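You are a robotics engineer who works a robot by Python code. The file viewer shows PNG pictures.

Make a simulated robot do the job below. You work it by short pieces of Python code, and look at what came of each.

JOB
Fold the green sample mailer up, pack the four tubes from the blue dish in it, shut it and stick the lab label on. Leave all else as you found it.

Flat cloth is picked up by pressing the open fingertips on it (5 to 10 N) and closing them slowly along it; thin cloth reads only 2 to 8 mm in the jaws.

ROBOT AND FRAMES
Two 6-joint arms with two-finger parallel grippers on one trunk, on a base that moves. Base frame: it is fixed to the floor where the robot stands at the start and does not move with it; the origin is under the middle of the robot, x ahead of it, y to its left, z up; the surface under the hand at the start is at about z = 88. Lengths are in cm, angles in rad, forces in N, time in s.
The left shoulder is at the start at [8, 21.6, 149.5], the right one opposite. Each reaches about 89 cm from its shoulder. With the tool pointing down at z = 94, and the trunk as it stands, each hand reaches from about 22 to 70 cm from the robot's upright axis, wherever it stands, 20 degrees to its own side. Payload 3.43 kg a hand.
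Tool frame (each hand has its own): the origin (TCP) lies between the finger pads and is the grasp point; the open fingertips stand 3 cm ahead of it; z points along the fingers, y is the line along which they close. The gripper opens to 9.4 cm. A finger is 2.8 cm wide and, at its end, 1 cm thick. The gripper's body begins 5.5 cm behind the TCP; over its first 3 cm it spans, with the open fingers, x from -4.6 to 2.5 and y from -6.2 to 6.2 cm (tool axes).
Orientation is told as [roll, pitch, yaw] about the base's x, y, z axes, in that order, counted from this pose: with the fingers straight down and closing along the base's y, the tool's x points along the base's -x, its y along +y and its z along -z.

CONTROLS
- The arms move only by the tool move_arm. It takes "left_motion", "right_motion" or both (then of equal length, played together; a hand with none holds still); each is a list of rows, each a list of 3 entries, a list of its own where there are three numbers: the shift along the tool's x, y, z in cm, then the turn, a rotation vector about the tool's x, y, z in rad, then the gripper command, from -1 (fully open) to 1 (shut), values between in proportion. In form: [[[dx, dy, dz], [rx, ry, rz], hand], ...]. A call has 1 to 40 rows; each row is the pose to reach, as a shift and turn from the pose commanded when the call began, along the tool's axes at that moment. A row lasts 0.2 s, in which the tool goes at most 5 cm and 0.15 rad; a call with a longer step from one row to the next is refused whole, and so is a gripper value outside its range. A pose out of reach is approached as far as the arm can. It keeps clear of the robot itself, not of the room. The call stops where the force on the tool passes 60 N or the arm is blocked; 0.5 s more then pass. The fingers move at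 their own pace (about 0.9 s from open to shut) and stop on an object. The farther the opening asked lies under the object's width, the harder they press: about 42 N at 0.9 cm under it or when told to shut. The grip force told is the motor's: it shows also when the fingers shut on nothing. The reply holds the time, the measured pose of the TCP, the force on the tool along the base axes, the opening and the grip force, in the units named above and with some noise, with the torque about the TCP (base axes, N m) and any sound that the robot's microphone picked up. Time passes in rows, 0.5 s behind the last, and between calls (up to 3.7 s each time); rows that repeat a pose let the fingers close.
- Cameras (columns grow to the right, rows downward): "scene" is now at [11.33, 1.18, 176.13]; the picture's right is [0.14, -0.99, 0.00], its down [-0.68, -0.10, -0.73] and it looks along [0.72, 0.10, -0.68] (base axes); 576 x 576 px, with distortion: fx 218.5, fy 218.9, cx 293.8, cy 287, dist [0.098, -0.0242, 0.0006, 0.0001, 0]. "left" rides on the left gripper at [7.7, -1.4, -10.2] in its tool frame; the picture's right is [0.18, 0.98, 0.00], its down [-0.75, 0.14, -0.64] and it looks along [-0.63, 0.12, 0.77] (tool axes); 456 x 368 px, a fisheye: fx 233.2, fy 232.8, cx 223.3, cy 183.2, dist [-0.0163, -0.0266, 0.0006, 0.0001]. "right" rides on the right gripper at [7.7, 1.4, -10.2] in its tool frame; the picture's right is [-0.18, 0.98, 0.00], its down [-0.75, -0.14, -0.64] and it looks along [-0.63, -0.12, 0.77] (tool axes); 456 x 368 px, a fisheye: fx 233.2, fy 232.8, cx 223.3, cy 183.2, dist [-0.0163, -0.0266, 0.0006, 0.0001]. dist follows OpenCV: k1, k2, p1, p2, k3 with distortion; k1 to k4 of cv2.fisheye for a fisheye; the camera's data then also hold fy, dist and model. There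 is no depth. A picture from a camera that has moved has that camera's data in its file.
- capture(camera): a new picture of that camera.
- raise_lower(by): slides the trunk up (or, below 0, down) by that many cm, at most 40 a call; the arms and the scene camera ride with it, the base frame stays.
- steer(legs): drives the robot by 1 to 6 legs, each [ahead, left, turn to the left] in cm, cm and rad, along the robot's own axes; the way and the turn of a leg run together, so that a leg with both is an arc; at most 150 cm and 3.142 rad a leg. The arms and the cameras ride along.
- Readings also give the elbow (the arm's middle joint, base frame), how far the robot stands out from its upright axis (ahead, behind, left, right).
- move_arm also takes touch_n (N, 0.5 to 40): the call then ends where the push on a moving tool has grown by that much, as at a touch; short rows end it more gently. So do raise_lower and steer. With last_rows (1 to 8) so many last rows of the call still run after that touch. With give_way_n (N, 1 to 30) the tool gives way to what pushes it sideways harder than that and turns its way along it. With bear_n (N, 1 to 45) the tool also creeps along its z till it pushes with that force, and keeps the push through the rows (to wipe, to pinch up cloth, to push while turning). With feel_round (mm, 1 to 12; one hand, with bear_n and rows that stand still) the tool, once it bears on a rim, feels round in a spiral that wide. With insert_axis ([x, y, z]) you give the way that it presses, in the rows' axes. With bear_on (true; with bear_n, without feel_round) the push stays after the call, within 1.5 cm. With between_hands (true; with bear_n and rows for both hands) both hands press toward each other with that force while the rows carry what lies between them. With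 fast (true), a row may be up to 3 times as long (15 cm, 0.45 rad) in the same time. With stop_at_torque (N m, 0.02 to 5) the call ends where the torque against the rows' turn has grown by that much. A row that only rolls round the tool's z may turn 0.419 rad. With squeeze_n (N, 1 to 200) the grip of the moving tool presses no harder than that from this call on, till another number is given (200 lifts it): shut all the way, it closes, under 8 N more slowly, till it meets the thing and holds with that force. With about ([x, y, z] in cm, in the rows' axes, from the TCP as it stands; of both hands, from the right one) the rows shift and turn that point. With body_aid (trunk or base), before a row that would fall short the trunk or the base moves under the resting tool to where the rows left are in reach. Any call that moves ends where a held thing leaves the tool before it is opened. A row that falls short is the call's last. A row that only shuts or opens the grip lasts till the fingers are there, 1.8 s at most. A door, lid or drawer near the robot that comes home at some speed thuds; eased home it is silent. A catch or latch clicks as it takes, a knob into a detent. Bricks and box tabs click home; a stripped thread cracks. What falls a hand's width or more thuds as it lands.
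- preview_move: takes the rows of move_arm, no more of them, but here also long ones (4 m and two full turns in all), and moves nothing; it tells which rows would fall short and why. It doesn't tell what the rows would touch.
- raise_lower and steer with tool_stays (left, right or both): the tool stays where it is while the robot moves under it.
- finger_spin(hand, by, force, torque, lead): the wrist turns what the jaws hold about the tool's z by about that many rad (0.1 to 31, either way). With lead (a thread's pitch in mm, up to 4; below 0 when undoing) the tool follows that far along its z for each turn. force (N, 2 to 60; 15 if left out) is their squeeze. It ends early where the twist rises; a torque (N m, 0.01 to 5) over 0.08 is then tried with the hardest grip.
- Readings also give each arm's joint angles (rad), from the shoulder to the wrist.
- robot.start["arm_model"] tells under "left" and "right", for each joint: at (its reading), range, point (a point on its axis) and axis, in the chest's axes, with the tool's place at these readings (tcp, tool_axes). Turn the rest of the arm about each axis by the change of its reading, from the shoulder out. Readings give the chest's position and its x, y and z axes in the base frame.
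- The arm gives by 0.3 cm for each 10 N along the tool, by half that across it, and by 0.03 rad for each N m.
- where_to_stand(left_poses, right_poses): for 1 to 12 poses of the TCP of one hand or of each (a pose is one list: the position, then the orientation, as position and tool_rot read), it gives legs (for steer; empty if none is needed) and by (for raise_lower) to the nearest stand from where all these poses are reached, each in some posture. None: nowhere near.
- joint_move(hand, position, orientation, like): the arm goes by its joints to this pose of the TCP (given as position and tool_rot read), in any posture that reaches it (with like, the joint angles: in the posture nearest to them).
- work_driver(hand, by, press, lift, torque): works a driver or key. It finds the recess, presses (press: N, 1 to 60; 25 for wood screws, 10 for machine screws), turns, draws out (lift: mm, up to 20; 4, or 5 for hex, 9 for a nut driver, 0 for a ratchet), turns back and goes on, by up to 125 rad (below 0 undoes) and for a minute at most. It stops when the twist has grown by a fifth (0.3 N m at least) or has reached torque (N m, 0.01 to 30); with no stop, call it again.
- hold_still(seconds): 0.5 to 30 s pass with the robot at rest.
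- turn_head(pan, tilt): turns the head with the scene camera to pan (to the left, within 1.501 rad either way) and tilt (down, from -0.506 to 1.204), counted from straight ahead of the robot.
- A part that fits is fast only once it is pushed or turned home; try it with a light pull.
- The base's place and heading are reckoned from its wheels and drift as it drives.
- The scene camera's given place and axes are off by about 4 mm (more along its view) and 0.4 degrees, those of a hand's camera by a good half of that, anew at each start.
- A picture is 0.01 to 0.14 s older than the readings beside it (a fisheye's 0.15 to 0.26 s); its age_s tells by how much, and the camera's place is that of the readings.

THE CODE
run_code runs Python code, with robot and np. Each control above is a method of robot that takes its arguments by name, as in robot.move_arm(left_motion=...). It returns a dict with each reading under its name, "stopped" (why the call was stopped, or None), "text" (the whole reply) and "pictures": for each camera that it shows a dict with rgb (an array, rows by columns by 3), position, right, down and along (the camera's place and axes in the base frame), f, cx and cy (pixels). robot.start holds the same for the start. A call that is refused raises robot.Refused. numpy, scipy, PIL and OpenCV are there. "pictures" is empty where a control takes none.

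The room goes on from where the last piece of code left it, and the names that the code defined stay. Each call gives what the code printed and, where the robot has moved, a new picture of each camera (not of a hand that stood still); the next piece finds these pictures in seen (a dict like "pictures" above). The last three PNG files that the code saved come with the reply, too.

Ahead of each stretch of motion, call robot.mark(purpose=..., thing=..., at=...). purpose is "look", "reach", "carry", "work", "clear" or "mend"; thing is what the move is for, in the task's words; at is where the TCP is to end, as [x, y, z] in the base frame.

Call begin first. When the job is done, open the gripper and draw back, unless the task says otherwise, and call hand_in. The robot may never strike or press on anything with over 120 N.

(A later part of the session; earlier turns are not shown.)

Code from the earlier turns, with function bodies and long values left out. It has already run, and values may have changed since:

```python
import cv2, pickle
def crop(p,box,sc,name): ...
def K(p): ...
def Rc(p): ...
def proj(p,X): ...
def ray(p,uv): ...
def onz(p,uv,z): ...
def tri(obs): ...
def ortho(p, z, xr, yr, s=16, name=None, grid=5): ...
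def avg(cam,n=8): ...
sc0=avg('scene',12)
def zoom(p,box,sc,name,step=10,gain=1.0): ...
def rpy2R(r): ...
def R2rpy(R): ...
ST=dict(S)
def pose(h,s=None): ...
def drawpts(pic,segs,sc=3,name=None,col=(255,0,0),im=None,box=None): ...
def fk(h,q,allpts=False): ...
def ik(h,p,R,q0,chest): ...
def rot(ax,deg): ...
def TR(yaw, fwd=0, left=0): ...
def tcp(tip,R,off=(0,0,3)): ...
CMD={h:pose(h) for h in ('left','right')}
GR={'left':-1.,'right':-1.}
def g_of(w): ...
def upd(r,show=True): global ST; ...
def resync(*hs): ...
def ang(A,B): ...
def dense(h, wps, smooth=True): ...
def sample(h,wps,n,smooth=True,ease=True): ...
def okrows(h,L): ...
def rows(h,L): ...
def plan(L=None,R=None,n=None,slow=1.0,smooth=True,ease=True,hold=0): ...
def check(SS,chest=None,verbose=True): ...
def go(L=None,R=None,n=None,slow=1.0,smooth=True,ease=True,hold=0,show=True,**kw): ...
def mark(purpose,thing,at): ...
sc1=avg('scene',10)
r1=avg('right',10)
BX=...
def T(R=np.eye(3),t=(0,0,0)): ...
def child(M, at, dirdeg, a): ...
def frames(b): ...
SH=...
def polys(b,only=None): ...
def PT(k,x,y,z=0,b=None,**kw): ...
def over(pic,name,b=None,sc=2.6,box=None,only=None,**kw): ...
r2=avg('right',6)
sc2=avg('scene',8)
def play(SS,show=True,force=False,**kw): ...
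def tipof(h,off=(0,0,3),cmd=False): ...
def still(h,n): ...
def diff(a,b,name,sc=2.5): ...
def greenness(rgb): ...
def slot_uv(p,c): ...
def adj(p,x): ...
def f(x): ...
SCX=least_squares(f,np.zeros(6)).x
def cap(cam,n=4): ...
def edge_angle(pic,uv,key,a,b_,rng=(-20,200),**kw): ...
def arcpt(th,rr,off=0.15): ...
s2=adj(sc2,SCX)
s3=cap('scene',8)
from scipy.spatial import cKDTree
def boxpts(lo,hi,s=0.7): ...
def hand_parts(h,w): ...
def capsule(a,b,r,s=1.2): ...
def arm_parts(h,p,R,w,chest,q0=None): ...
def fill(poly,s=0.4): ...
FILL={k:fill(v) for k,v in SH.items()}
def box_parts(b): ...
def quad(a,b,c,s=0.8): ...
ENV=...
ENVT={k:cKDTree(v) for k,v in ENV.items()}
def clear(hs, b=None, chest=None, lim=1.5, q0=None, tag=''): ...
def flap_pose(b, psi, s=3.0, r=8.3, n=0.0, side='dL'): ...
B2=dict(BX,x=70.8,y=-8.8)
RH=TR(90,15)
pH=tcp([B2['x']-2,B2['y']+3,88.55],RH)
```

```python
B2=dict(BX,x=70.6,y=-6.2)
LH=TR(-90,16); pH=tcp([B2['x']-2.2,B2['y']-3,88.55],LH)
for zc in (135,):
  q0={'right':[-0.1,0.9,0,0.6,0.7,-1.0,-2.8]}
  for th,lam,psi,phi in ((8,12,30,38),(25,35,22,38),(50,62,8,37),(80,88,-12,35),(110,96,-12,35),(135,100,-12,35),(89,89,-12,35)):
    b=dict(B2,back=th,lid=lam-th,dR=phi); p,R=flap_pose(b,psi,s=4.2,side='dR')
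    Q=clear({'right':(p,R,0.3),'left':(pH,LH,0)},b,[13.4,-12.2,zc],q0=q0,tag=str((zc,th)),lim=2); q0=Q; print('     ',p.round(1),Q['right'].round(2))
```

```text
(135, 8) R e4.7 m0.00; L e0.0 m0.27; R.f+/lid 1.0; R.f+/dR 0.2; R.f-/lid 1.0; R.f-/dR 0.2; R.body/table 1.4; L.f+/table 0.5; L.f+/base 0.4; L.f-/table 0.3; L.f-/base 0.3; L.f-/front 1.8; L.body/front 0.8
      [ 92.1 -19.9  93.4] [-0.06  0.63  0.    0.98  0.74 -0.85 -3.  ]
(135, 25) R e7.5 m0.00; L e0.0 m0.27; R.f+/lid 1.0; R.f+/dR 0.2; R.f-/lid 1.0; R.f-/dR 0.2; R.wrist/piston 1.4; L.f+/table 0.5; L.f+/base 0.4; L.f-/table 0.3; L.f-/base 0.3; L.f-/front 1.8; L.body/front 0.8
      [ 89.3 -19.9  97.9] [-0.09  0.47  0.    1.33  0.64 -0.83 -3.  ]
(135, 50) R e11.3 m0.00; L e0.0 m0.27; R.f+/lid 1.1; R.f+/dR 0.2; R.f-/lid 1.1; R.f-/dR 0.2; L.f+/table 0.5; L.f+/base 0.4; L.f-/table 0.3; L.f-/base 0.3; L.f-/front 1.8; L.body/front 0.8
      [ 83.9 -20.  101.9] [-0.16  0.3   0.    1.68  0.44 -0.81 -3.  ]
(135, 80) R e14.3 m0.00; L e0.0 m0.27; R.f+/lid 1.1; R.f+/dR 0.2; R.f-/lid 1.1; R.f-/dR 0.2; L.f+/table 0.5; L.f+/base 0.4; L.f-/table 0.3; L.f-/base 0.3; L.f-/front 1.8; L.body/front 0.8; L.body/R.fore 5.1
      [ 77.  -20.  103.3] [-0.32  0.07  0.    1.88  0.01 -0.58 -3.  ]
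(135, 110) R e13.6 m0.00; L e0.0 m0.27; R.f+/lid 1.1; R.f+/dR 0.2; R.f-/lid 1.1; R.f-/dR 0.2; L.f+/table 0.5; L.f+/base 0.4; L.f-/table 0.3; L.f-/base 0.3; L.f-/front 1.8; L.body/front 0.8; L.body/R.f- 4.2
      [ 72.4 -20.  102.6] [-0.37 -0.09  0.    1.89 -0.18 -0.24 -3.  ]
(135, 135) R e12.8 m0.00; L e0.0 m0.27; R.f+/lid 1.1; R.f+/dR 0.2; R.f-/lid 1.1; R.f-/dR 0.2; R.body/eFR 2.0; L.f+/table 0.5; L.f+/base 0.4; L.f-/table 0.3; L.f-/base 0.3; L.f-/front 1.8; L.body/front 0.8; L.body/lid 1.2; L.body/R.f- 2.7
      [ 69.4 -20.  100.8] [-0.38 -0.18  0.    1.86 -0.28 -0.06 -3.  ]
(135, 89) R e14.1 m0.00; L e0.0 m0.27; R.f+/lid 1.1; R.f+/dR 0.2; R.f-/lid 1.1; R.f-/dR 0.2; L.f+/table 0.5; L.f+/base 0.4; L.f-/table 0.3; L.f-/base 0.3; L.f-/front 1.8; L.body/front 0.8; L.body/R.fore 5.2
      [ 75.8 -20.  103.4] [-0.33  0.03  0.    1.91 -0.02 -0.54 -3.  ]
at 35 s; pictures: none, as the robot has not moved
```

```python
FL=np.diag([-1.,-1,1])
for flip,q00,seq in ((0,2.8,((8,12,25,38),(25,35,18,38),(50,62,5,37),(80,88,-12,35),(110,96,-12,35),(135,100,-12,35),(89,89,-12,35))),
                     (1,-0.3,((8,12,30,38),(25,35,15,36),(50,62,-10,33),(80,88,-38,30),(110,96,-38,30),(135,100,-38,30),(89,89,-38,30)))):
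  print('flip',flip)
  q0={'right':[-0.1,0.9,0,0.6,0.7,-1.0,q00]}
  for th,lam,psi,phi in seq:
    b=dict(B2,back=th,lid=lam-th,dR=phi); p,R=flap_pose(b,psi,s=4.2,side='dR')
    if flip: R=R@FL
    Q=clear({'right':(p,R,0.3),'left':(pH,LH,0)},b,[13.4,-12.2,135],q0=q0,tag=str(th),lim=2); q0=Q; print('     ',p.round(1),Q['right'].round(2))
```

```text
flip 0
8 R e0.0 m0.35; L e0.0 m0.27; R.f+/lid 1.0; R.f+/dR 0.2; R.f-/lid 1.0; R.f-/dR 0.2; R.body/table 1.8; L.f+/table 0.5; L.f+/base 0.4; L.f-/table 0.3; L.f-/base 0.3; L.f-/front 1.8; L.body/front 0.8
      [ 92.1 -19.9  93.4] [ 0.01  0.88  0.    0.43  1.17 -0.9   2.65]
25 R e0.0 m0.46; L e0.0 m0.27; R.f+/lid 1.0; R.f+/dR 0.2; R.f-/lid 1.0; R.f-/dR 0.2; R.wrist/piston 1.5; R.fore/piston 1.7; L.f+/table 0.5; L.f+/base 0.4; L.f-/table 0.3; L.f-/base 0.3; L.f-/front 1.8; L.body/front 0.8
      [ 89.3 -19.9  97.9] [ 0.03  0.62  0.    0.95  1.19 -0.97  2.54]
50 R e0.0 m0.70; L e0.0 m0.27; R.f+/lid 1.2; R.f+/dR 0.2; R.f-/lid 1.2; R.f-/dR 0.2; L.f+/table 0.5; L.f+/base 0.4; L.f-/table 0.3; L.f-/base 0.3; L.f-/front 1.8; L.body/front 0.8
      [ 83.9 -20.  101.9] [ 0.05  0.45  0.    1.31  1.22 -1.06  2.3 ]
80 R e0.0 m0.85; L e0.0 m0.27; R.f+/lid 1.1; R.f+/dR 0.2; R.f-/lid 1.1; R.f-/dR 0.2; L.f+/table 0.5; L.f+/base 0.4; L.f-/table 0.3; L.f-/base 0.3; L.f-/front 1.8; L.body/front 0.8; L.body/R.body 7.2
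      [ 77.  -20.  103.3] [ 0.06  0.27  0.    1.64  1.14 -1.16  2.09]
110 R e0.0 m0.80; L e0.0 m0.27; R.f+/lid 1.1; R.f+/dR 0.2; R.f-/lid 1.1; R.f-/dR 0.2; L.f+/table 0.5; L.f+/base 0.4; L.f-/table 0.3; L.f-/base 0.3; L.f-/front 1.8; L.body/front 0.8; L.body/R.f- 4.2
      [ 72.4 -20.  102.6] [ 0.07  0.11  0.    1.77  1.22 -1.1   1.92]
135 R e0.0 m0.76; L e0.0 m0.27; R.f+/lid 1.1; R.f+/dR 0.2; R.f-/lid 1.1; R.f-/dR 0.2; R.body/eFR 2.0; L.f+/table 0.5; L.f+/base 0.4; L.f-/table 0.3; L.f-/base 0.3; L.f-/front 1.8; L.body/front 0.8; L.body/lid 1.2; L.body/R.f- 2.7
      [ 69.4 -20.  100.8] [ 0.07  0.02  0.    1.8   1.3  -1.06  1.78]
89 R e0.0 m0.85; L e0.0 m0.27; R.f+/lid 1.1; R.f+/dR 0.2; R.f-/lid 1.1; R.f-/dR 0.2; L.f+/table 0.5; L.f+/base 0.4; L.f-/table 0.3; L.f-/base 0.3; L.f-/front 1.8; L.body/front 0.8; L.body/R.f- 6.6
      [ 75.8 -20.  103.4] [ 0.06  0.23  0.    1.68  1.15 -1.15  2.08]
flip 1
8 R e0.0 m0.57; L e0.0 m0.27; R.f+/lid 1.0; R.f+/dR 0.2; R.f-/lid 1.0; R.f-/dR 0.2; L.f+/table 0.5; L.f+/base 0.4; L.f-/table 0.3; L.f-/base 0.3; L.f-/front 1.8; L.body/front 0.8
      [ 92.1 -19.9  93.4] [ 0.    0.77  0.    0.6   1.16 -0.84 -0.43]
25 R e0.0 m0.84; L e0.0 m0.27; R.f+/lid 1.0; R.f+/dR 0.2; R.f-/lid 1.0; R.f-/dR 0.2; R.wrist/piston 1.2; R.fore/piston 1.2; L.f+/table 0.5; L.f+/base 0.4; L.f-/table 0.3; L.f-/base 0.3; L.f-/front 1.8; L.body/front 0.8
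      [ 89.4 -20.   97.8] [ 0.04  0.67  0.    0.87  1.21 -1.03 -0.63]
50 R e0.0 m0.69; L e0.0 m0.27; R.f+/lid 1.1; R.f+/dR 0.2; R.f-/lid 1.1; R.f-/dR 0.2; L.f+/table 0.5; L.f+/base 0.4; L.f-/table 0.3; L.f-/base 0.3; L.f-/front 1.8; L.body/front 0.8
      [ 84.1 -20.1 101.8] [ 0.06  0.58  0.    1.21  1.06 -1.32 -0.76]
80 R e0.0 m0.45; L e0.0 m0.27; R.f+/lid 1.1; R.f+/dR 0.2; R.f-/lid 1.1; R.f-/dR 0.2; L.f+/table 0.5; L.f+/base 0.4; L.f-/table 0.3; L.f-/base 0.3; L.f-/front 1.8; L.body/front 0.8; L.body/R.body 7.2
      [ 77.3 -20.2 103.3] [ 0.01  0.44  0.    1.64  0.75 -1.56 -0.84]
110 R e0.0 m0.52; L e0.0 m0.27; R.f+/lid 1.1; R.f+/dR 0.2; R.f-/lid 1.1; R.f-/dR 0.2; L.f+/table 0.5; L.f+/base 0.4; L.f-/table 0.3; L.f-/base 0.3; L.f-/front 1.8; L.body/front 0.8; L.body/R.f+ 4.3
      [ 72.7 -20.2 102.7] [ 0.01  0.26  0.    1.86  0.76 -1.48 -0.91]
135 R e0.0 m0.60; L e0.0 m0.27; R.f+/lid 1.1; R.f+/dR 0.2; R.f-/lid 1.1; R.f-/dR 0.2; L.f+/table 0.5; L.f+/base 0.4; L.f-/table 0.3; L.f-/base 0.3; L.f-/front 1.8; L.body/front 0.8; L.body/lid 1.2; L.body/R.f+ 3.0
      [ 69.7 -20.2 100.9] [ 0.01  0.14  0.    1.94  0.77 -1.41 -0.98]
89 R e0.0 m0.45; L e0.0 m0.27; R.f+/lid 1.1; R.f+/dR 0.2; R.f-/lid 1.1; R.f-/dR 0.2; L.f+/table 0.5; L.f+/base 0.4; L.f-/table 0.3; L.f-/base 0.3; L.f-/front 1.8; L.body/front 0.8; L.body/R.body 6.8
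      [ 76.1 -20.2 103.4] [ 0.01  0.4   0.    1.7   0.75 -1.56 -0.83]
at 35 s; pictures: none, as the robot has not moved
```

```python
def flap_pose2(b,psi,s=3.4,r=8.6,n=0.0,side='dR',flip=True):
    p,R=flap_pose(b,psi,s,r,n,side); p=p-0.8*R[:,2]; return p,(R@FL if flip else R)
def width_of(g): return (1-g)/2*9.4
def sweep(SS,b=None,chest=None,every=3,lim=1.5):
    n=len(next(iter(SS.values()))); q0=None
    for i in sorted(set(list(range(0,n,every))+[n-1])):
        hs={h:(SS[h][i][0],SS[h][i][1],width_of(SS[h][i][2])) if h in SS else (*pose(h),ST[h+'_width']) for h in ('left','right')}
        q0=clear(hs,b(i) if callable(b) else b,chest,lim,q0,tag=str(i))
B2=dict(BX,x=70.6,y=-5.4)
pF,RF=flap_pose2(dict(B2,back=8,lid=4,dR=40),30)
LV=TR(-90,0); pl=CMD['left'][0]; g4=g_of(4)
SS=plan(L=[(pl+[0,0.8,4],TR(-90,0,-12),1),([72.5,-6.5,99.3],TR(-90,3,-6),0.6),([66,-13.5,99.3],TR(-90,2,0),g4),([65.15,-14.9,97.3],LV,g4),([65.15,-14.9,93.3],LV,g4)],
        R=[([70,-19,103],TR(80,10,5),-1),([78,-26,105],TR(50,22,30),-0.6),([85,-27,103.5],RF,g_of(6))])
check(SS); sweep(SS,BX,every=2)
```

```text
left rows 16 err 0.00 margin 0.29 jump 0.15 elbow 117.8 q [-0.5   0.45  0.    1.1   0.   -1.55 -1.07]
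right rows 16 err 0.00 margin 0.29 jump 0.11 elbow 116.6 q [ 0.14  0.51  0.    0.95  1.09 -0.98 -0.4 ]
0 L e0.0 m0.49; R e0.0 m0.29; L.f+/table -0.4; L.f+/base 0.1; L.f-/table -0.4; L.f-/base 0.1; L.body/R.body 5.0
2 L e0.0 m0.62; R e0.0 m0.32
4 L e0.0 m0.45; R e0.0 m0.39
6 L e0.0 m0.37; R e0.0 m0.51
8 L e0.0 m0.33; R e0.0 m0.64; L.body/R.f+ 7.8
10 L e0.0 m0.29; R e0.0 m0.75; L.f-/front 1.2
12 L e0.0 m0.34; R e0.0 m0.88
14 L e0.0 m0.44; R e0.0 m0.93; L.body/R.cam 6.9
15 L e0.0 m0.46; R e0.0 m0.91; L.body/R.cam 6.6
at 35 s; pictures: none, as the robot has not moved
```

```python
SS=plan(L=[(pl+[0,0.8,4.5],TR(-90,0,-12),1),([72.5,-6.5,100.2],TR(-90,3,-6),0.6),([66,-13.5,100.2],TR(-90,2,0),g4),([65.15,-14.9,98],LV,g4),([65.15,-14.9,95],LV,g4)],
        R=[([70,-19,103],TR(80,10,5),-1),([78,-26,105],TR(50,22,30),-0.6),([85,-27,103.5],RF,g_of(6))])
mark('reach','green sample mailer',[65.15,-14.9,95])
r=play(SS); print(CMD['left'][0],R2rpy(CMD['left'][1])); resync('left')
over(cap('left'),'a.png'); over(cap('right'),'b.png')
```

```text
t 40.0 stopped: None chest [13.48, -12.07, 149.42]
  left [64.92, -14.79, 94.67] [-1.000e-03 -1.000e-02 -1.573e+00] F [-0.5, 0.0, -0.5] T [0.03, 0.01, -0.01] w 4.02 gf 0.0
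  right [85.0, -26.79, 103.41] [ 1.044 -0.515 -0.462] F [-0.4, 0.3, 0.6] T [-0.04, -0.03, 0.01] w 6.0 gf 0.2
  | left joints allow a turn about the tool's z of: [1.92, -4.014] | right joints allow a turn about the tool's z of: [3.316, -2.618]
[ 65.15 -14.9   95.  ] [ 0.          0.         -1.57079633]
at 40 s; pictures: scene, right, left, a.png, b.png
```

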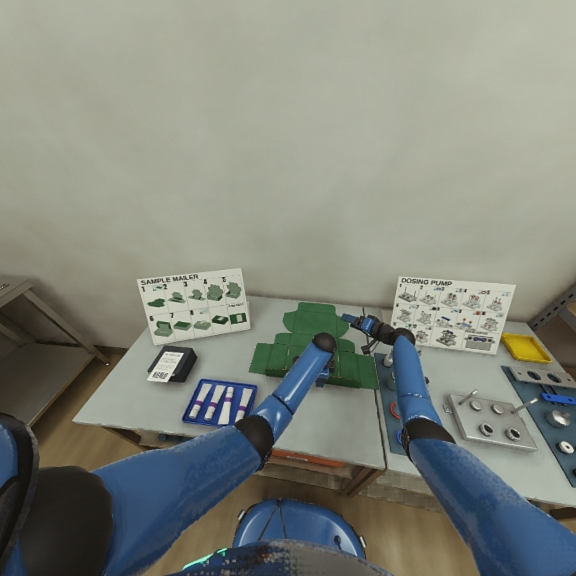

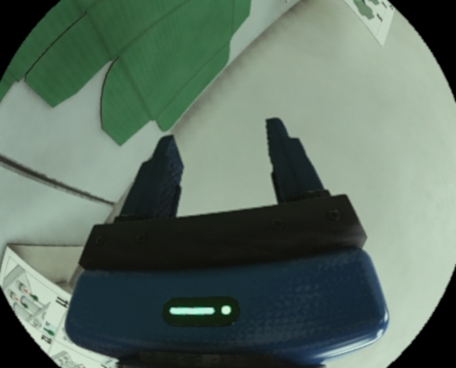

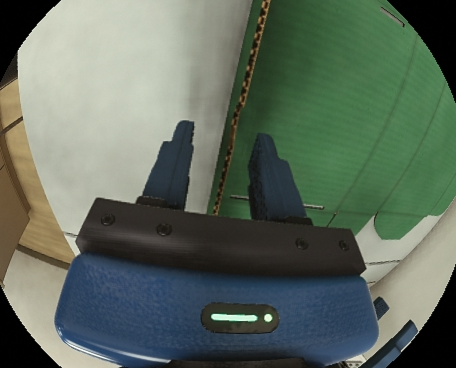

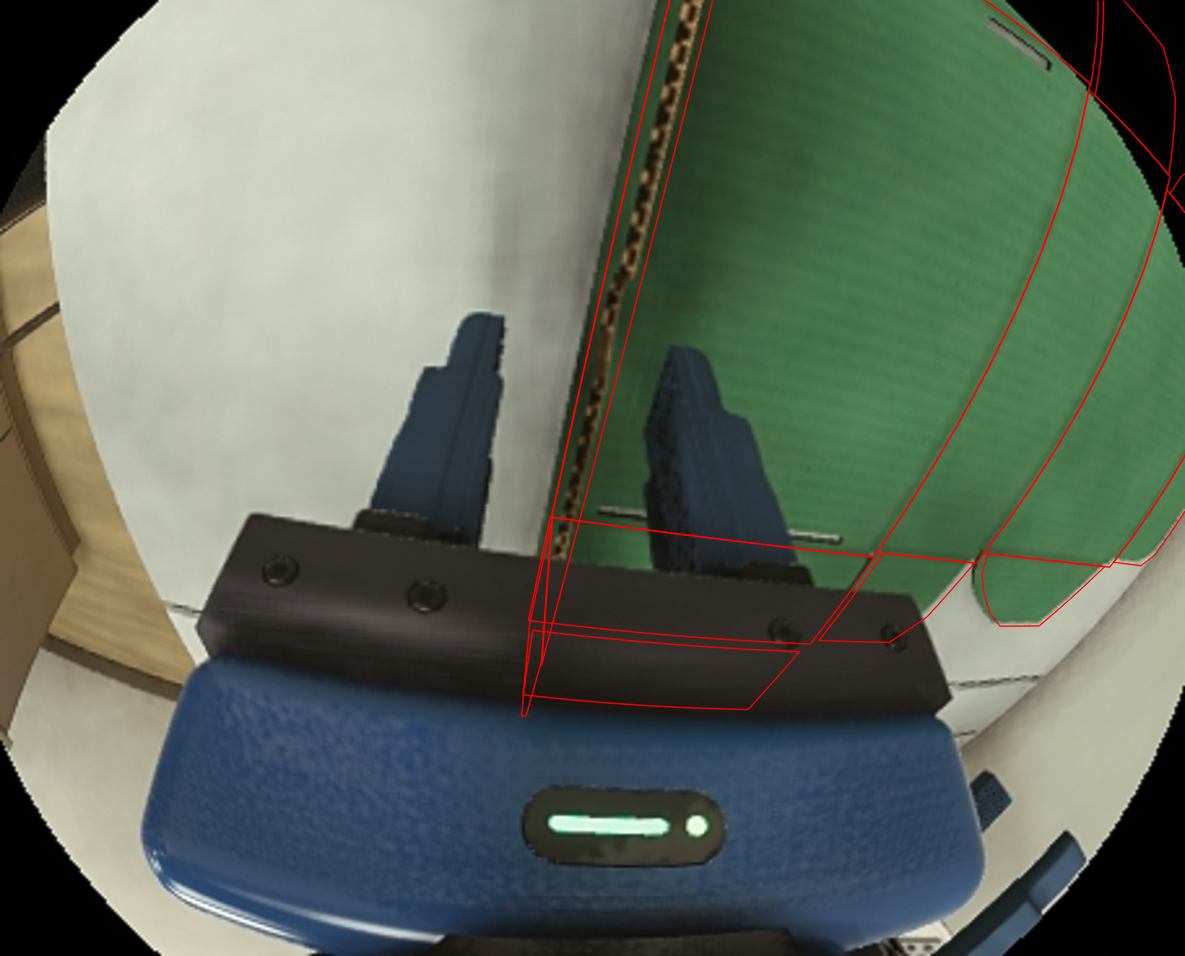

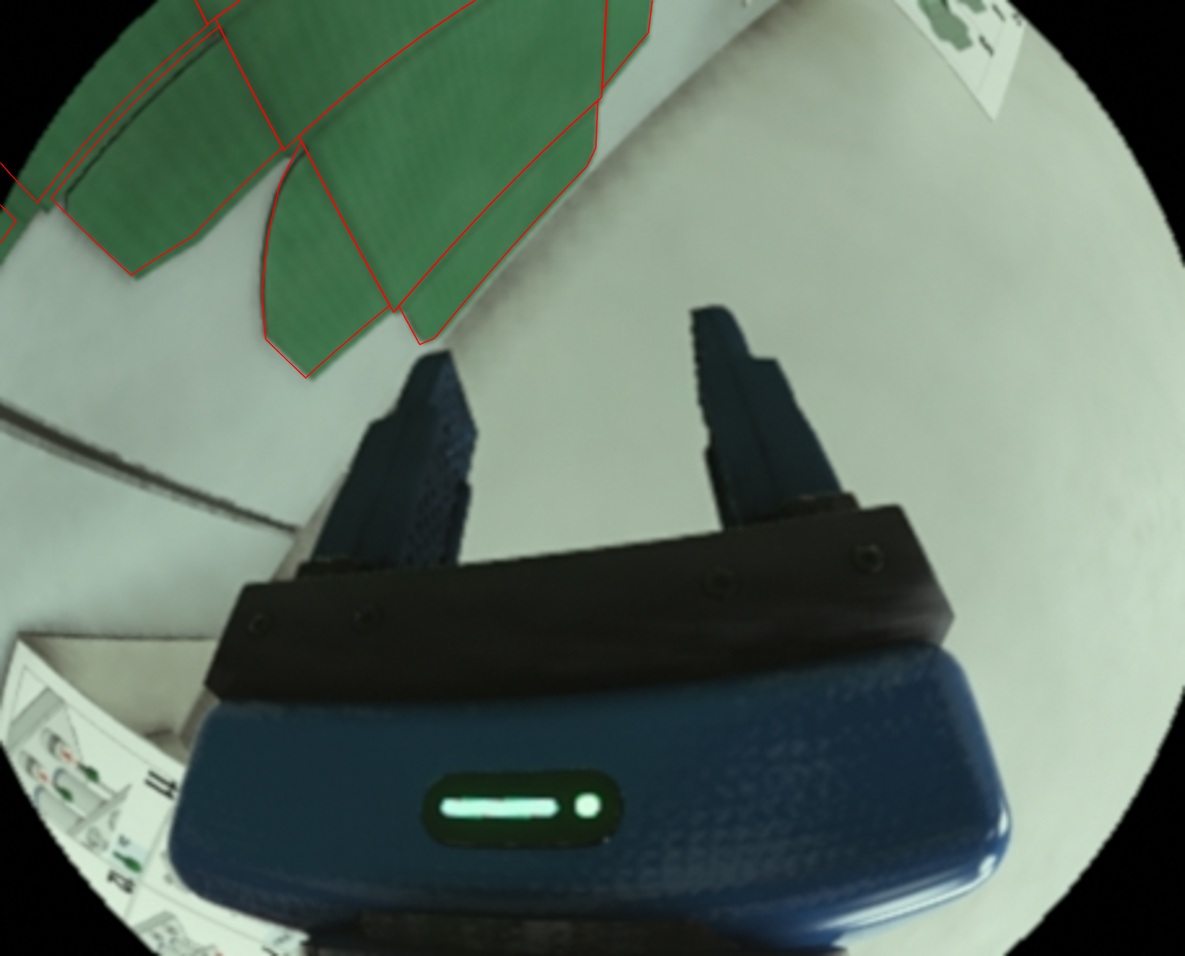

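```python
pg=np.array([65.25,-14.85,93.3])
mark('reach','green sample mailer',pg)
r=play({'left':[([65.15,-14.85,94.0],LV,g_of(3)),(pg,LV,g_of(2)),(pg,LV,1),(pg,LV,1)]})
Hf=np.array([65.3,-14.85,88.2]); rel=pg-Hf
def tilt(al,sh): 
    Rr=rot('y',-al); return (Hf+np.array(sh)+Rr@rel,Rr@LV)
W=[tilt(10,(0,0.5,0.3)),tilt(22,(-0.6,3.5,0.35)),tilt(27,(-1.3,6.4,0.1))]
mark('carry','green sample mailer',W[-1][0])
r=go(L=W,n=8)
pr=cap('right'); ps=cap('scene')
over(pr,'a.png',x=71.25,y=-5.5); over(cap('left'),'b.png',x=71.25,y=-5.5,front=63)
```

```text
t 41.7 stopped: None chest [13.5, -12.08, 149.42]
  left [65.31, -14.92, 93.13] [-2.000e-03 -1.000e-03 -1.571e+00] F [-0.4, -0.3, 0.3] T [-0.02, -0.06, 0.06] w 0.7 gf 41.9
  right [84.95, -26.79, 103.44] [ 1.043 -0.513 -0.459] F [0.2, -0.3, -0.6] T [0.02, 0.02, 0.02] w 6.0 gf 0.0
  | left joints allow a turn about the tool's z of: [1.92, -4.014]
t 43.7 stopped: None chest [13.5, -12.06, 149.42]
  left [61.67, -8.66, 92.97] [ 0.466 -0.002 -1.568] F [0.0, -0.1, -0.8] T [0.0, 0.05, -0.02] w 0.69 gf 42.3
  right [84.95, -26.78, 103.44] [ 1.043 -0.513 -0.459] F [0.2, -0.7, 0.8] T [0.0, -0.02, 0.0] w 6.0 gf 0.1
  | left joints allow a turn about the tool's z of: [1.92, -4.014]
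at 44 s; pictures: scene, left, a.png, b.png
```

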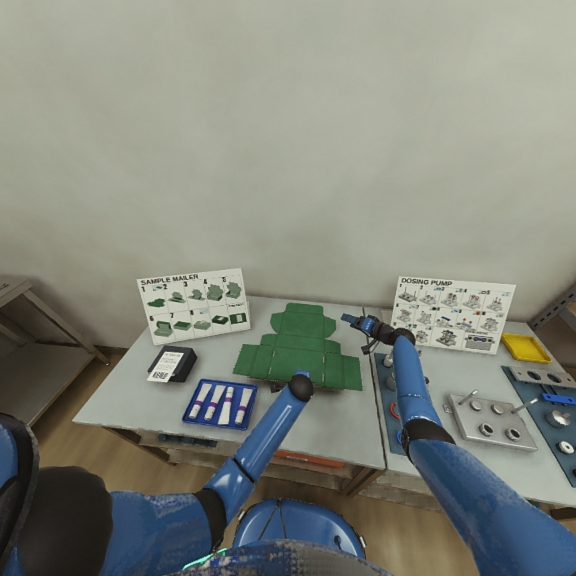

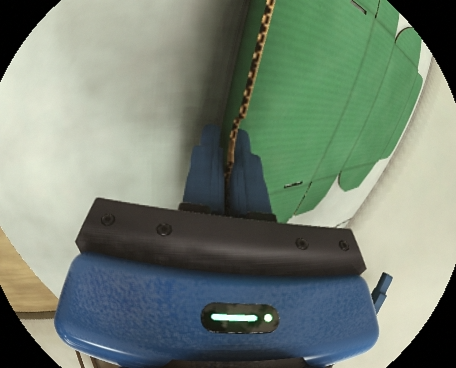

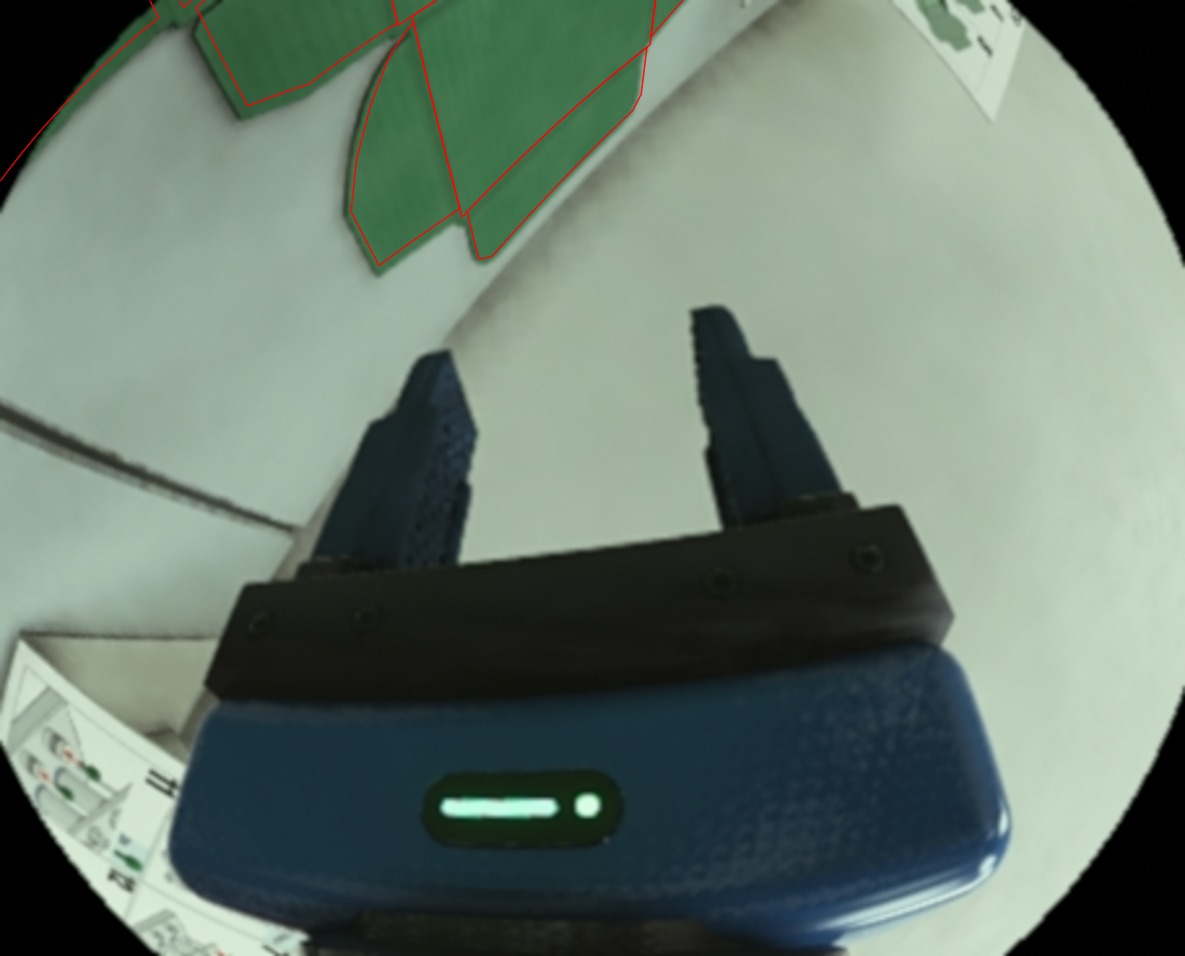

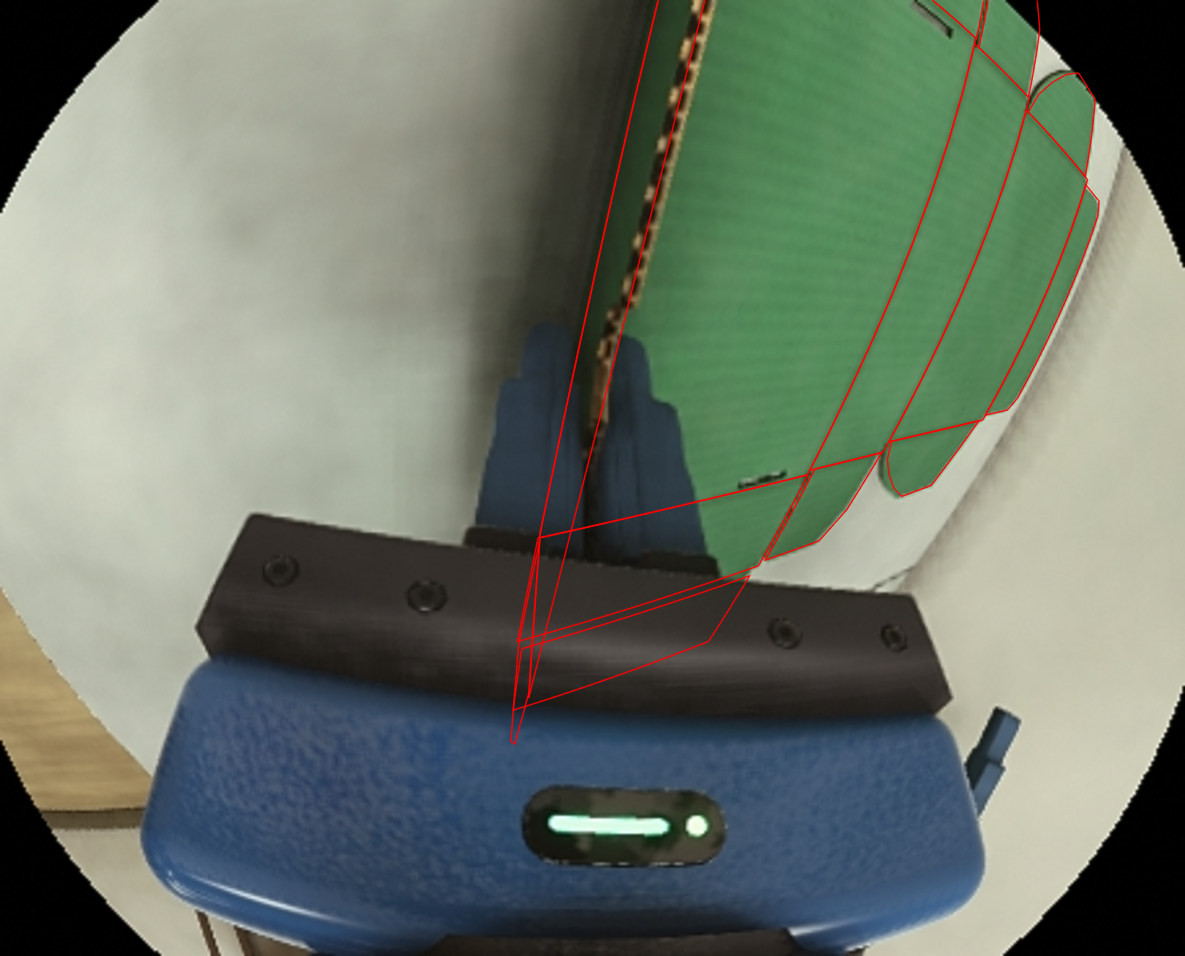

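```python
r=upd(robot.hold_still(seconds=1.0))
pl_=cap('left',6); zoom(pl_,(180,0,300,220),5,'a.png',gain=1.4)
zoom(cap('scene',8),(215,290,385,410),7,'b.png')
```

```text
t 44.7 stopped: None chest [13.5, -12.07, 149.42]
  left [61.63, -8.69, 92.93] [ 0.466 -0.002 -1.568] F [-0.3, 0.1, 0.5] T [0.04, 0.05, -0.01] w 0.69 gf 41.9
  right [84.95, -26.79, 103.43] [ 1.043 -0.513 -0.459] F [0.0, -0.6, 0.5] T [0.03, 0.02, 0.04] w 6.0 gf 0.1
at 45 s; pictures: scene, a.png, b.png
```

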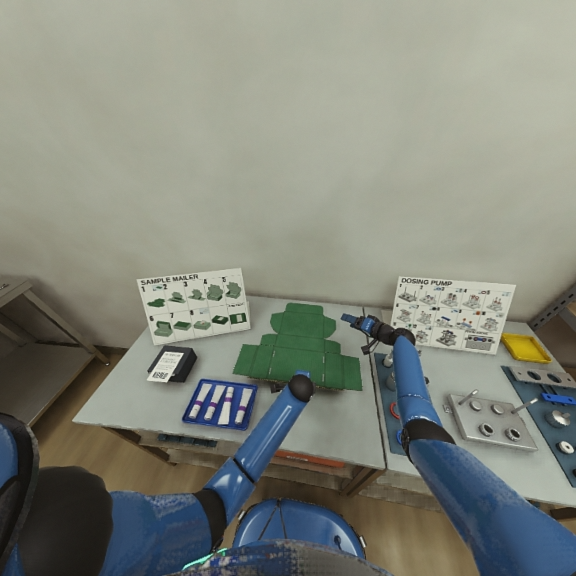

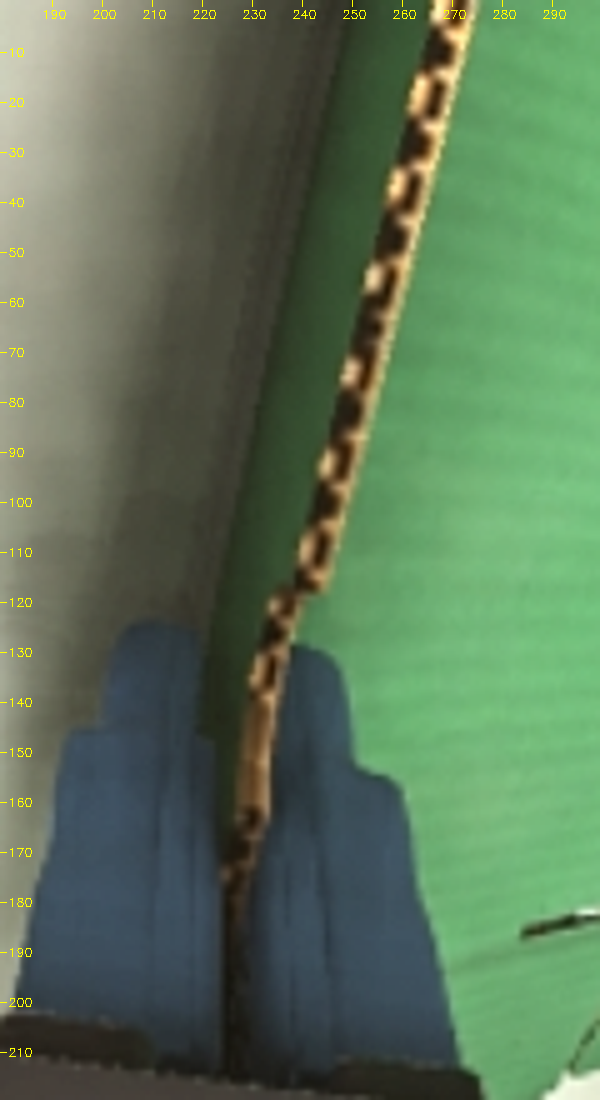

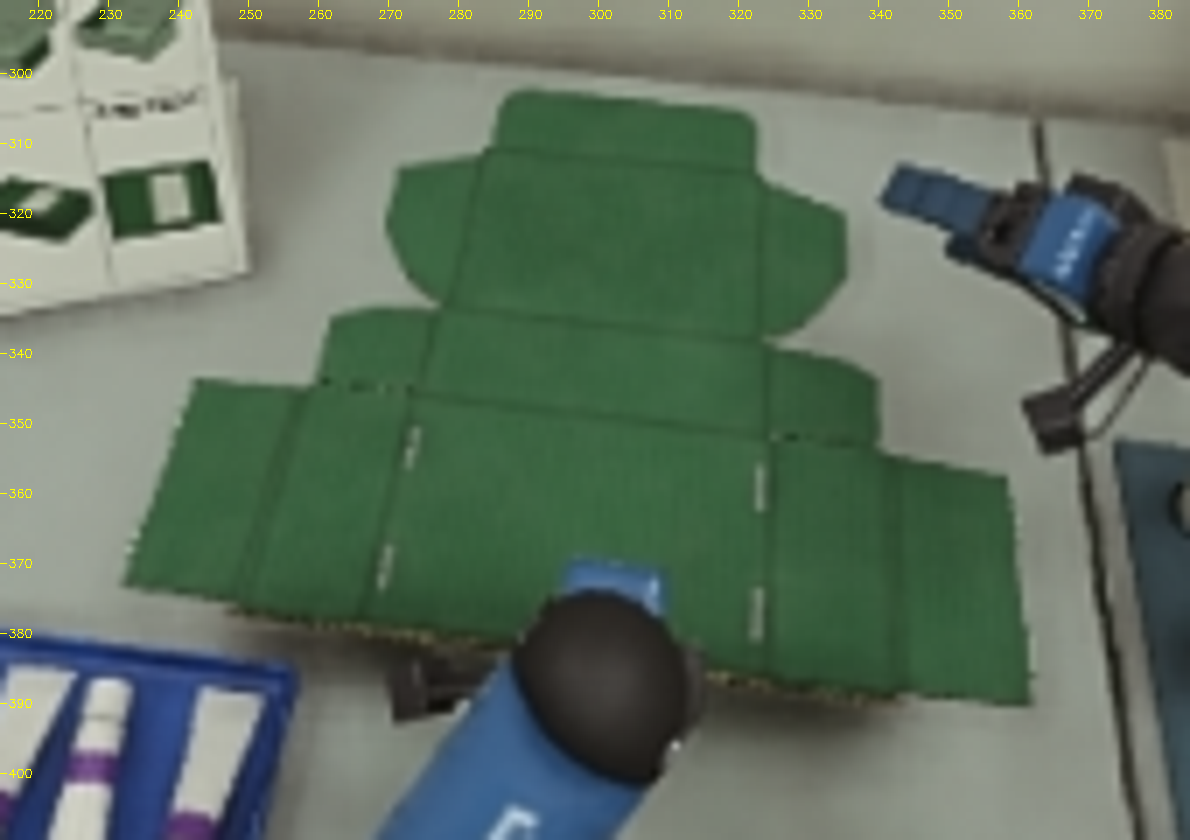

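```python
BX.update(x=71.25,y=-5.5)
def tilt2(al,ro,sh):
    Rr=rot('x',-ro)@rot('y',-al); return (Hf+np.array(sh)+Rr@rel,Rr@LV)
LOW=None
bF=dict(BX,dR=42); pF,RF=flap_pose2(bF,32)
print(RF.round(2))
LOW=np.array([0,-3.0,3]) if RF[2,1]>0 else np.array([0,3.0,3])   # tip of the lower pad at 6 cm opening
tipPre=np.array([93.6,-24.5,90.3]); pPre=tcp(tipPre,RF,LOW)
Wl=[tilt2(22,3,(-1.3,6.4,2.5)),tilt2(16,9,(-1.3,6.4,5.6))]
SS=plan(L=Wl,R=[(pPre+[-2,-1,4],RF),(pPre,RF)],n=9)
ch=[13.4,-12.1,135.5]
check(SS,ch); sweep(SS,None,ch,every=2,lim=2)
```

```text
[[-0.85  0.    0.53]
 [ 0.4   0.67  0.63]
 [-0.35  0.74 -0.57]]
left rows 9 err 0.00 margin 0.07 jump 0.43 elbow 99.6 q [-0.38  0.21  0.    2.04  0.04 -1.94 -1.15]
right rows 9 err 0.00 margin 0.62 jump 0.41 elbow 105.6 q [ 0.06  0.81  0.    0.65  0.91 -0.98 -0.15]
0 L e0.0 m0.36; R e0.0 m0.78; L.f-/table 1.9
2 L e0.0 m0.27; R e0.0 m0.81
4 L e0.0 m0.18; R e0.0 m0.85
6 L e0.0 m0.10; R e0.0 m0.76
8 L e0.0 m0.07; R e0.0 m0.62; R.f-/table 1.1; R.fore/piston 1.8
at 45 s; pictures: none, as the robot has not moved
```

```python
mark('reach','green sample mailer',CMD['right'][0])
r=upd(robot.raise_lower(by=-13.5,tool_stays='both'))
print(CMD['left'][0]-pose('left')[0],CMD['right'][0]-pose('right')[0]); resync()
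bF=dict(BX,dR=44); pF,RF=flap_pose2(bF,32); LOW=np.array([0,-3.75,3])
tipPre=np.array([93.3,-23.6,90.0]); pPre=tcp(tipPre,RF,LOW)
SS=plan(L=Wl,R=[(pPre+[-3,-1.5,5],RF,g_of(7.5)),(pPre,RF)],n=10)
sweep(SS,None,None,every=3,lim=2.5)
mark('reach','green sample mailer',pPre)
r=play(SS)
pr=cap('right'); ps=cap('scene')
zoom(ps,(215,270,400,410),6,'a.png'); zoom(pr,(0,0,456,368),2.5,'b.png',20,gain=1.4)
```

```text
t 47.3 stopped: None chest [13.58, -12.14, 136.02]
  left [61.64, -8.69, 92.97] [ 0.466  0.    -1.57 ] F [-0.7, -0.1, -0.5] T [0.0, 0.07, 0.02] w 0.69 gf 41.9
  right [84.99, -26.88, 103.49] [ 1.043 -0.513 -0.459] F [-0.1, 0.0, 0.6] T [-0.01, 0.03, 0.0] w 6.0 gf 0.1
[ 9.81251189e-05  2.40000000e-01 -1.48566252e-01] [ 0.01 -0.12  0.01]
0 L e0.0 m0.36; R e0.0 m0.79; L.f+/table 2.5; L.f-/table 2.0
3 L e0.0 m0.25; R e0.0 m0.81
6 L e0.0 m0.15; R e0.0 m0.91
9 L e0.0 m0.08; R e0.0 m0.69; R.f-/table 0.8
t 49.9 stopped: None chest [13.57, -12.14, 136.03]
  left [62.54, -7.65, 98.49] [ 0.281 -0.154 -1.568] F [0.4, 0.0, 0.7] T [0.01, 0.03, 0.02] w 0.69 gf 42.1
  right [91.72, -22.76, 94.36] [ 0.88  -0.376 -0.426] F [0.6, -0.2, -0.8] T [0.01, -0.01, 0.0] w 7.5 gf 0.1
  | left joints allow a turn about the tool's z of: [1.745, -4.014] | right joints allow a turn about the tool's z of: [2.967, -2.793]
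at 50 s; pictures: scene, right, left, a.png, b.png
```

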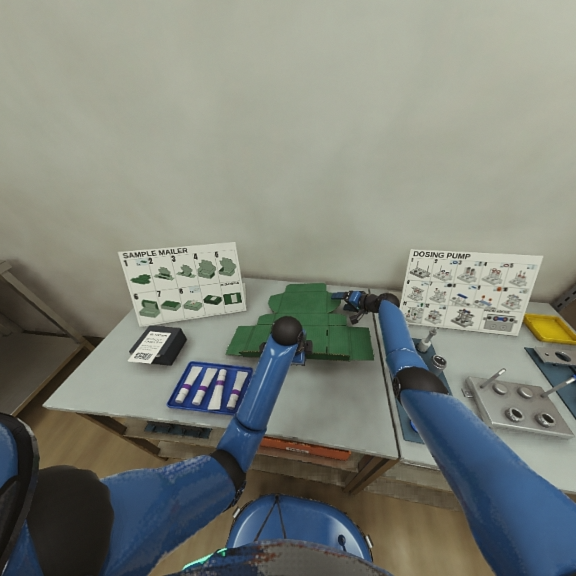

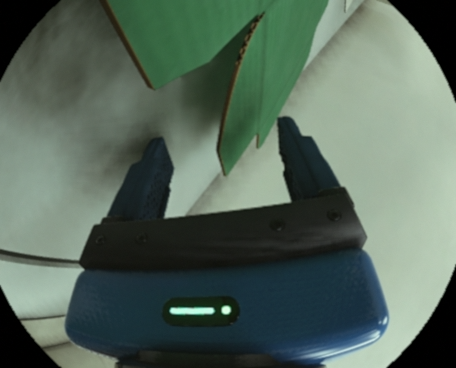

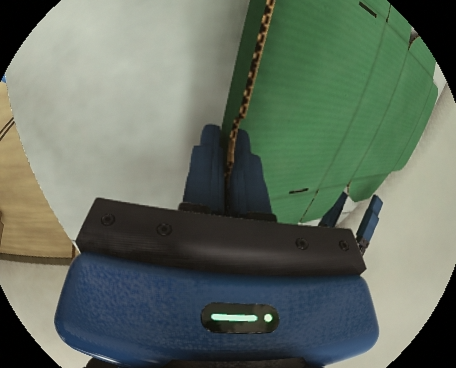

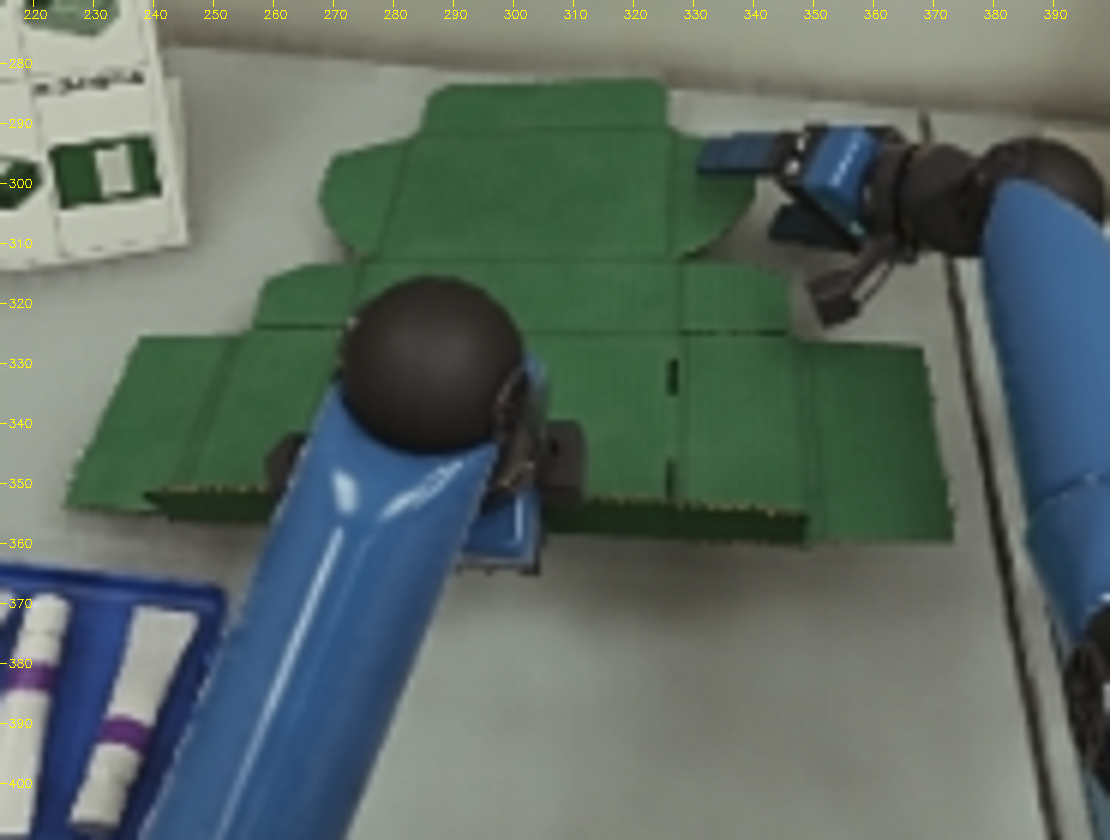

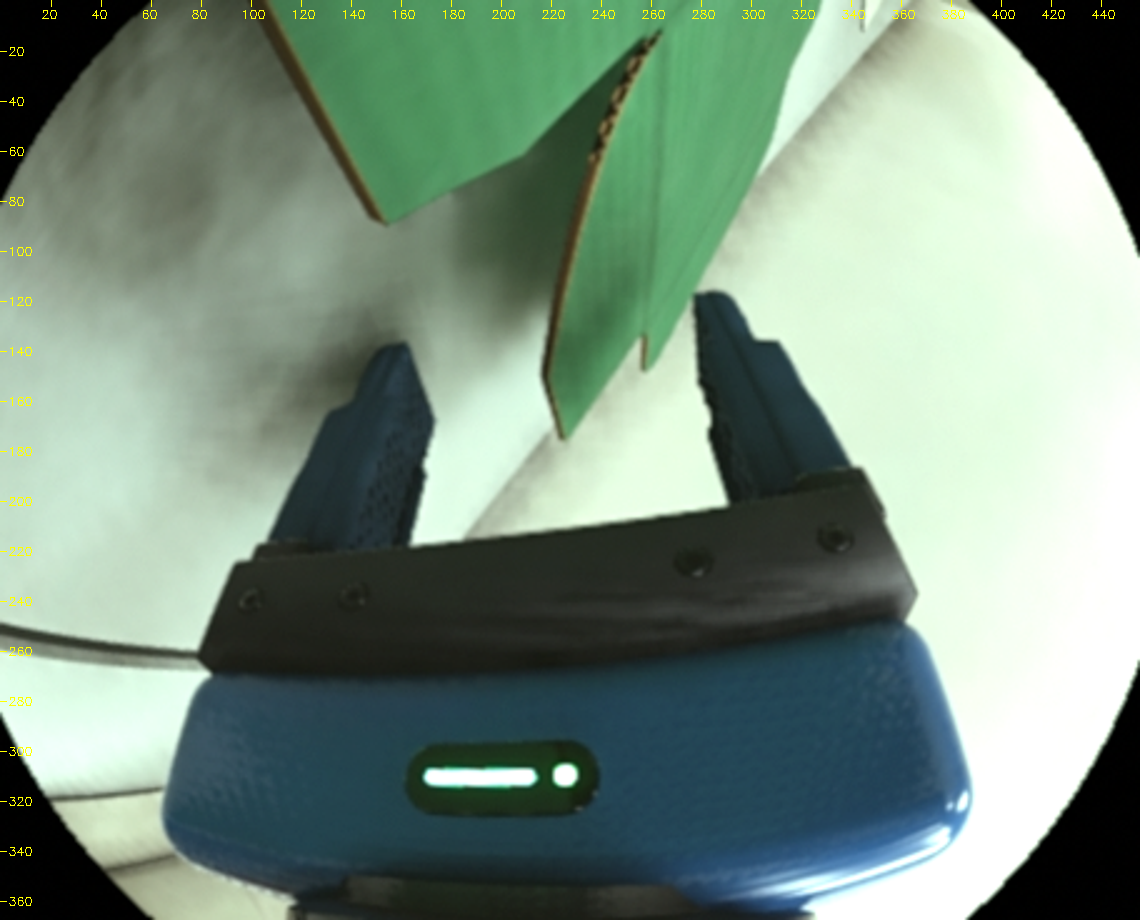

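```python
print('flap near',tri([(pr,(217,150)),(ps,(339.7,302.5))]))
print('ear',tri([(pr,(154,89)),(ps,(345.5,319))]))
print('V',tri([(pr,(263,13)),(ps,(326.7,312.8))]))
print('cam',pr['position'], 'lower tip',tipof('right',LOW),'upper',tipof('right',LOW*[1,-1,1]))
```

```text
flap near (array([ 92.06930784, -21.52058632,  92.97826786]), [array([-0.1, -2.7]), array([ 0.3, -0.2])])
ear (array([ 83.02058248, -23.39189418,  94.28976561]), [array([-15.5, -20. ]), array([ 0.4, -1.6])])
V (array([ 85.7415343 , -16.11814562,  92.86544313]), [array([-1.8, -2.4]), array([ 0.1, -0.4])])
cam [ 79.73 -24.91  98.73] lower tip [ 93.29376169 -23.55882221  89.89371998] upper [ 93.33552094 -18.33013605  95.27043805]
at 50 s; pictures: none, as the robot has not moved
```

```python
tipIn=np.array([93.6,-18.4,90.3]); pIn=tcp(tipIn,RF,LOW); p0=CMD['right'][0]
Ls=[];Rs=[]
for i,(a,k) in enumerate(((0.12,0.0),(0.4,0.03),(0.7,0.12),(0.92,0.3),(1,0.55),(1,0.8),(1,0.95),(1,1))):
    Rs.append((p0+(pIn-p0)*a,RF,GR['right'])); Ls.append((*tilt2(16-3*k,9*(1-k),(-1.3,6.4,5.6-5.45*k)),1))
SS={'left':Ls,'right':Rs}; check(SS)
mark('reach','green sample mailer',pIn)
r=play(SS)
pr=cap('right'); ps=cap('scene')
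over(ps,'a.png',box=(215,270,400,410),sc=6,front=77); over(cap('left'),'b.png',front=77)
```

```text
left rows 8 err 0.00 margin 0.08 jump 0.05 elbow 101.3 q [-0.45  0.21  0.    1.86 -0.1  -1.86 -1.16]
right rows 8 err 0.00 margin 0.66 jump 0.03 elbow 112.7 q [-0.06  0.79  0.    0.7   0.82 -0.91 -0.02]
t 51.8 stopped: None chest [13.57, -12.12, 136.03]
  left [62.56, -8.35, 93.19] [ 0.235 -0.006 -1.555] F [0.4, 0.8, -0.1] T [-0.12, -0.07, 0.41] w 0.7 gf 42.1
  right [91.98, -17.69, 94.54] [ 0.88  -0.376 -0.427] F [-0.7, -1.0, -0.6] T [0.02, 0.01, -0.08] w 7.52 gf 0.7
  | left joints allow a turn about the tool's z of: [1.745, -4.014] | right joints allow a turn about the tool's z of: [2.967, -2.967]
at 52 s; pictures: scene, right, left, a.png, b.png
```

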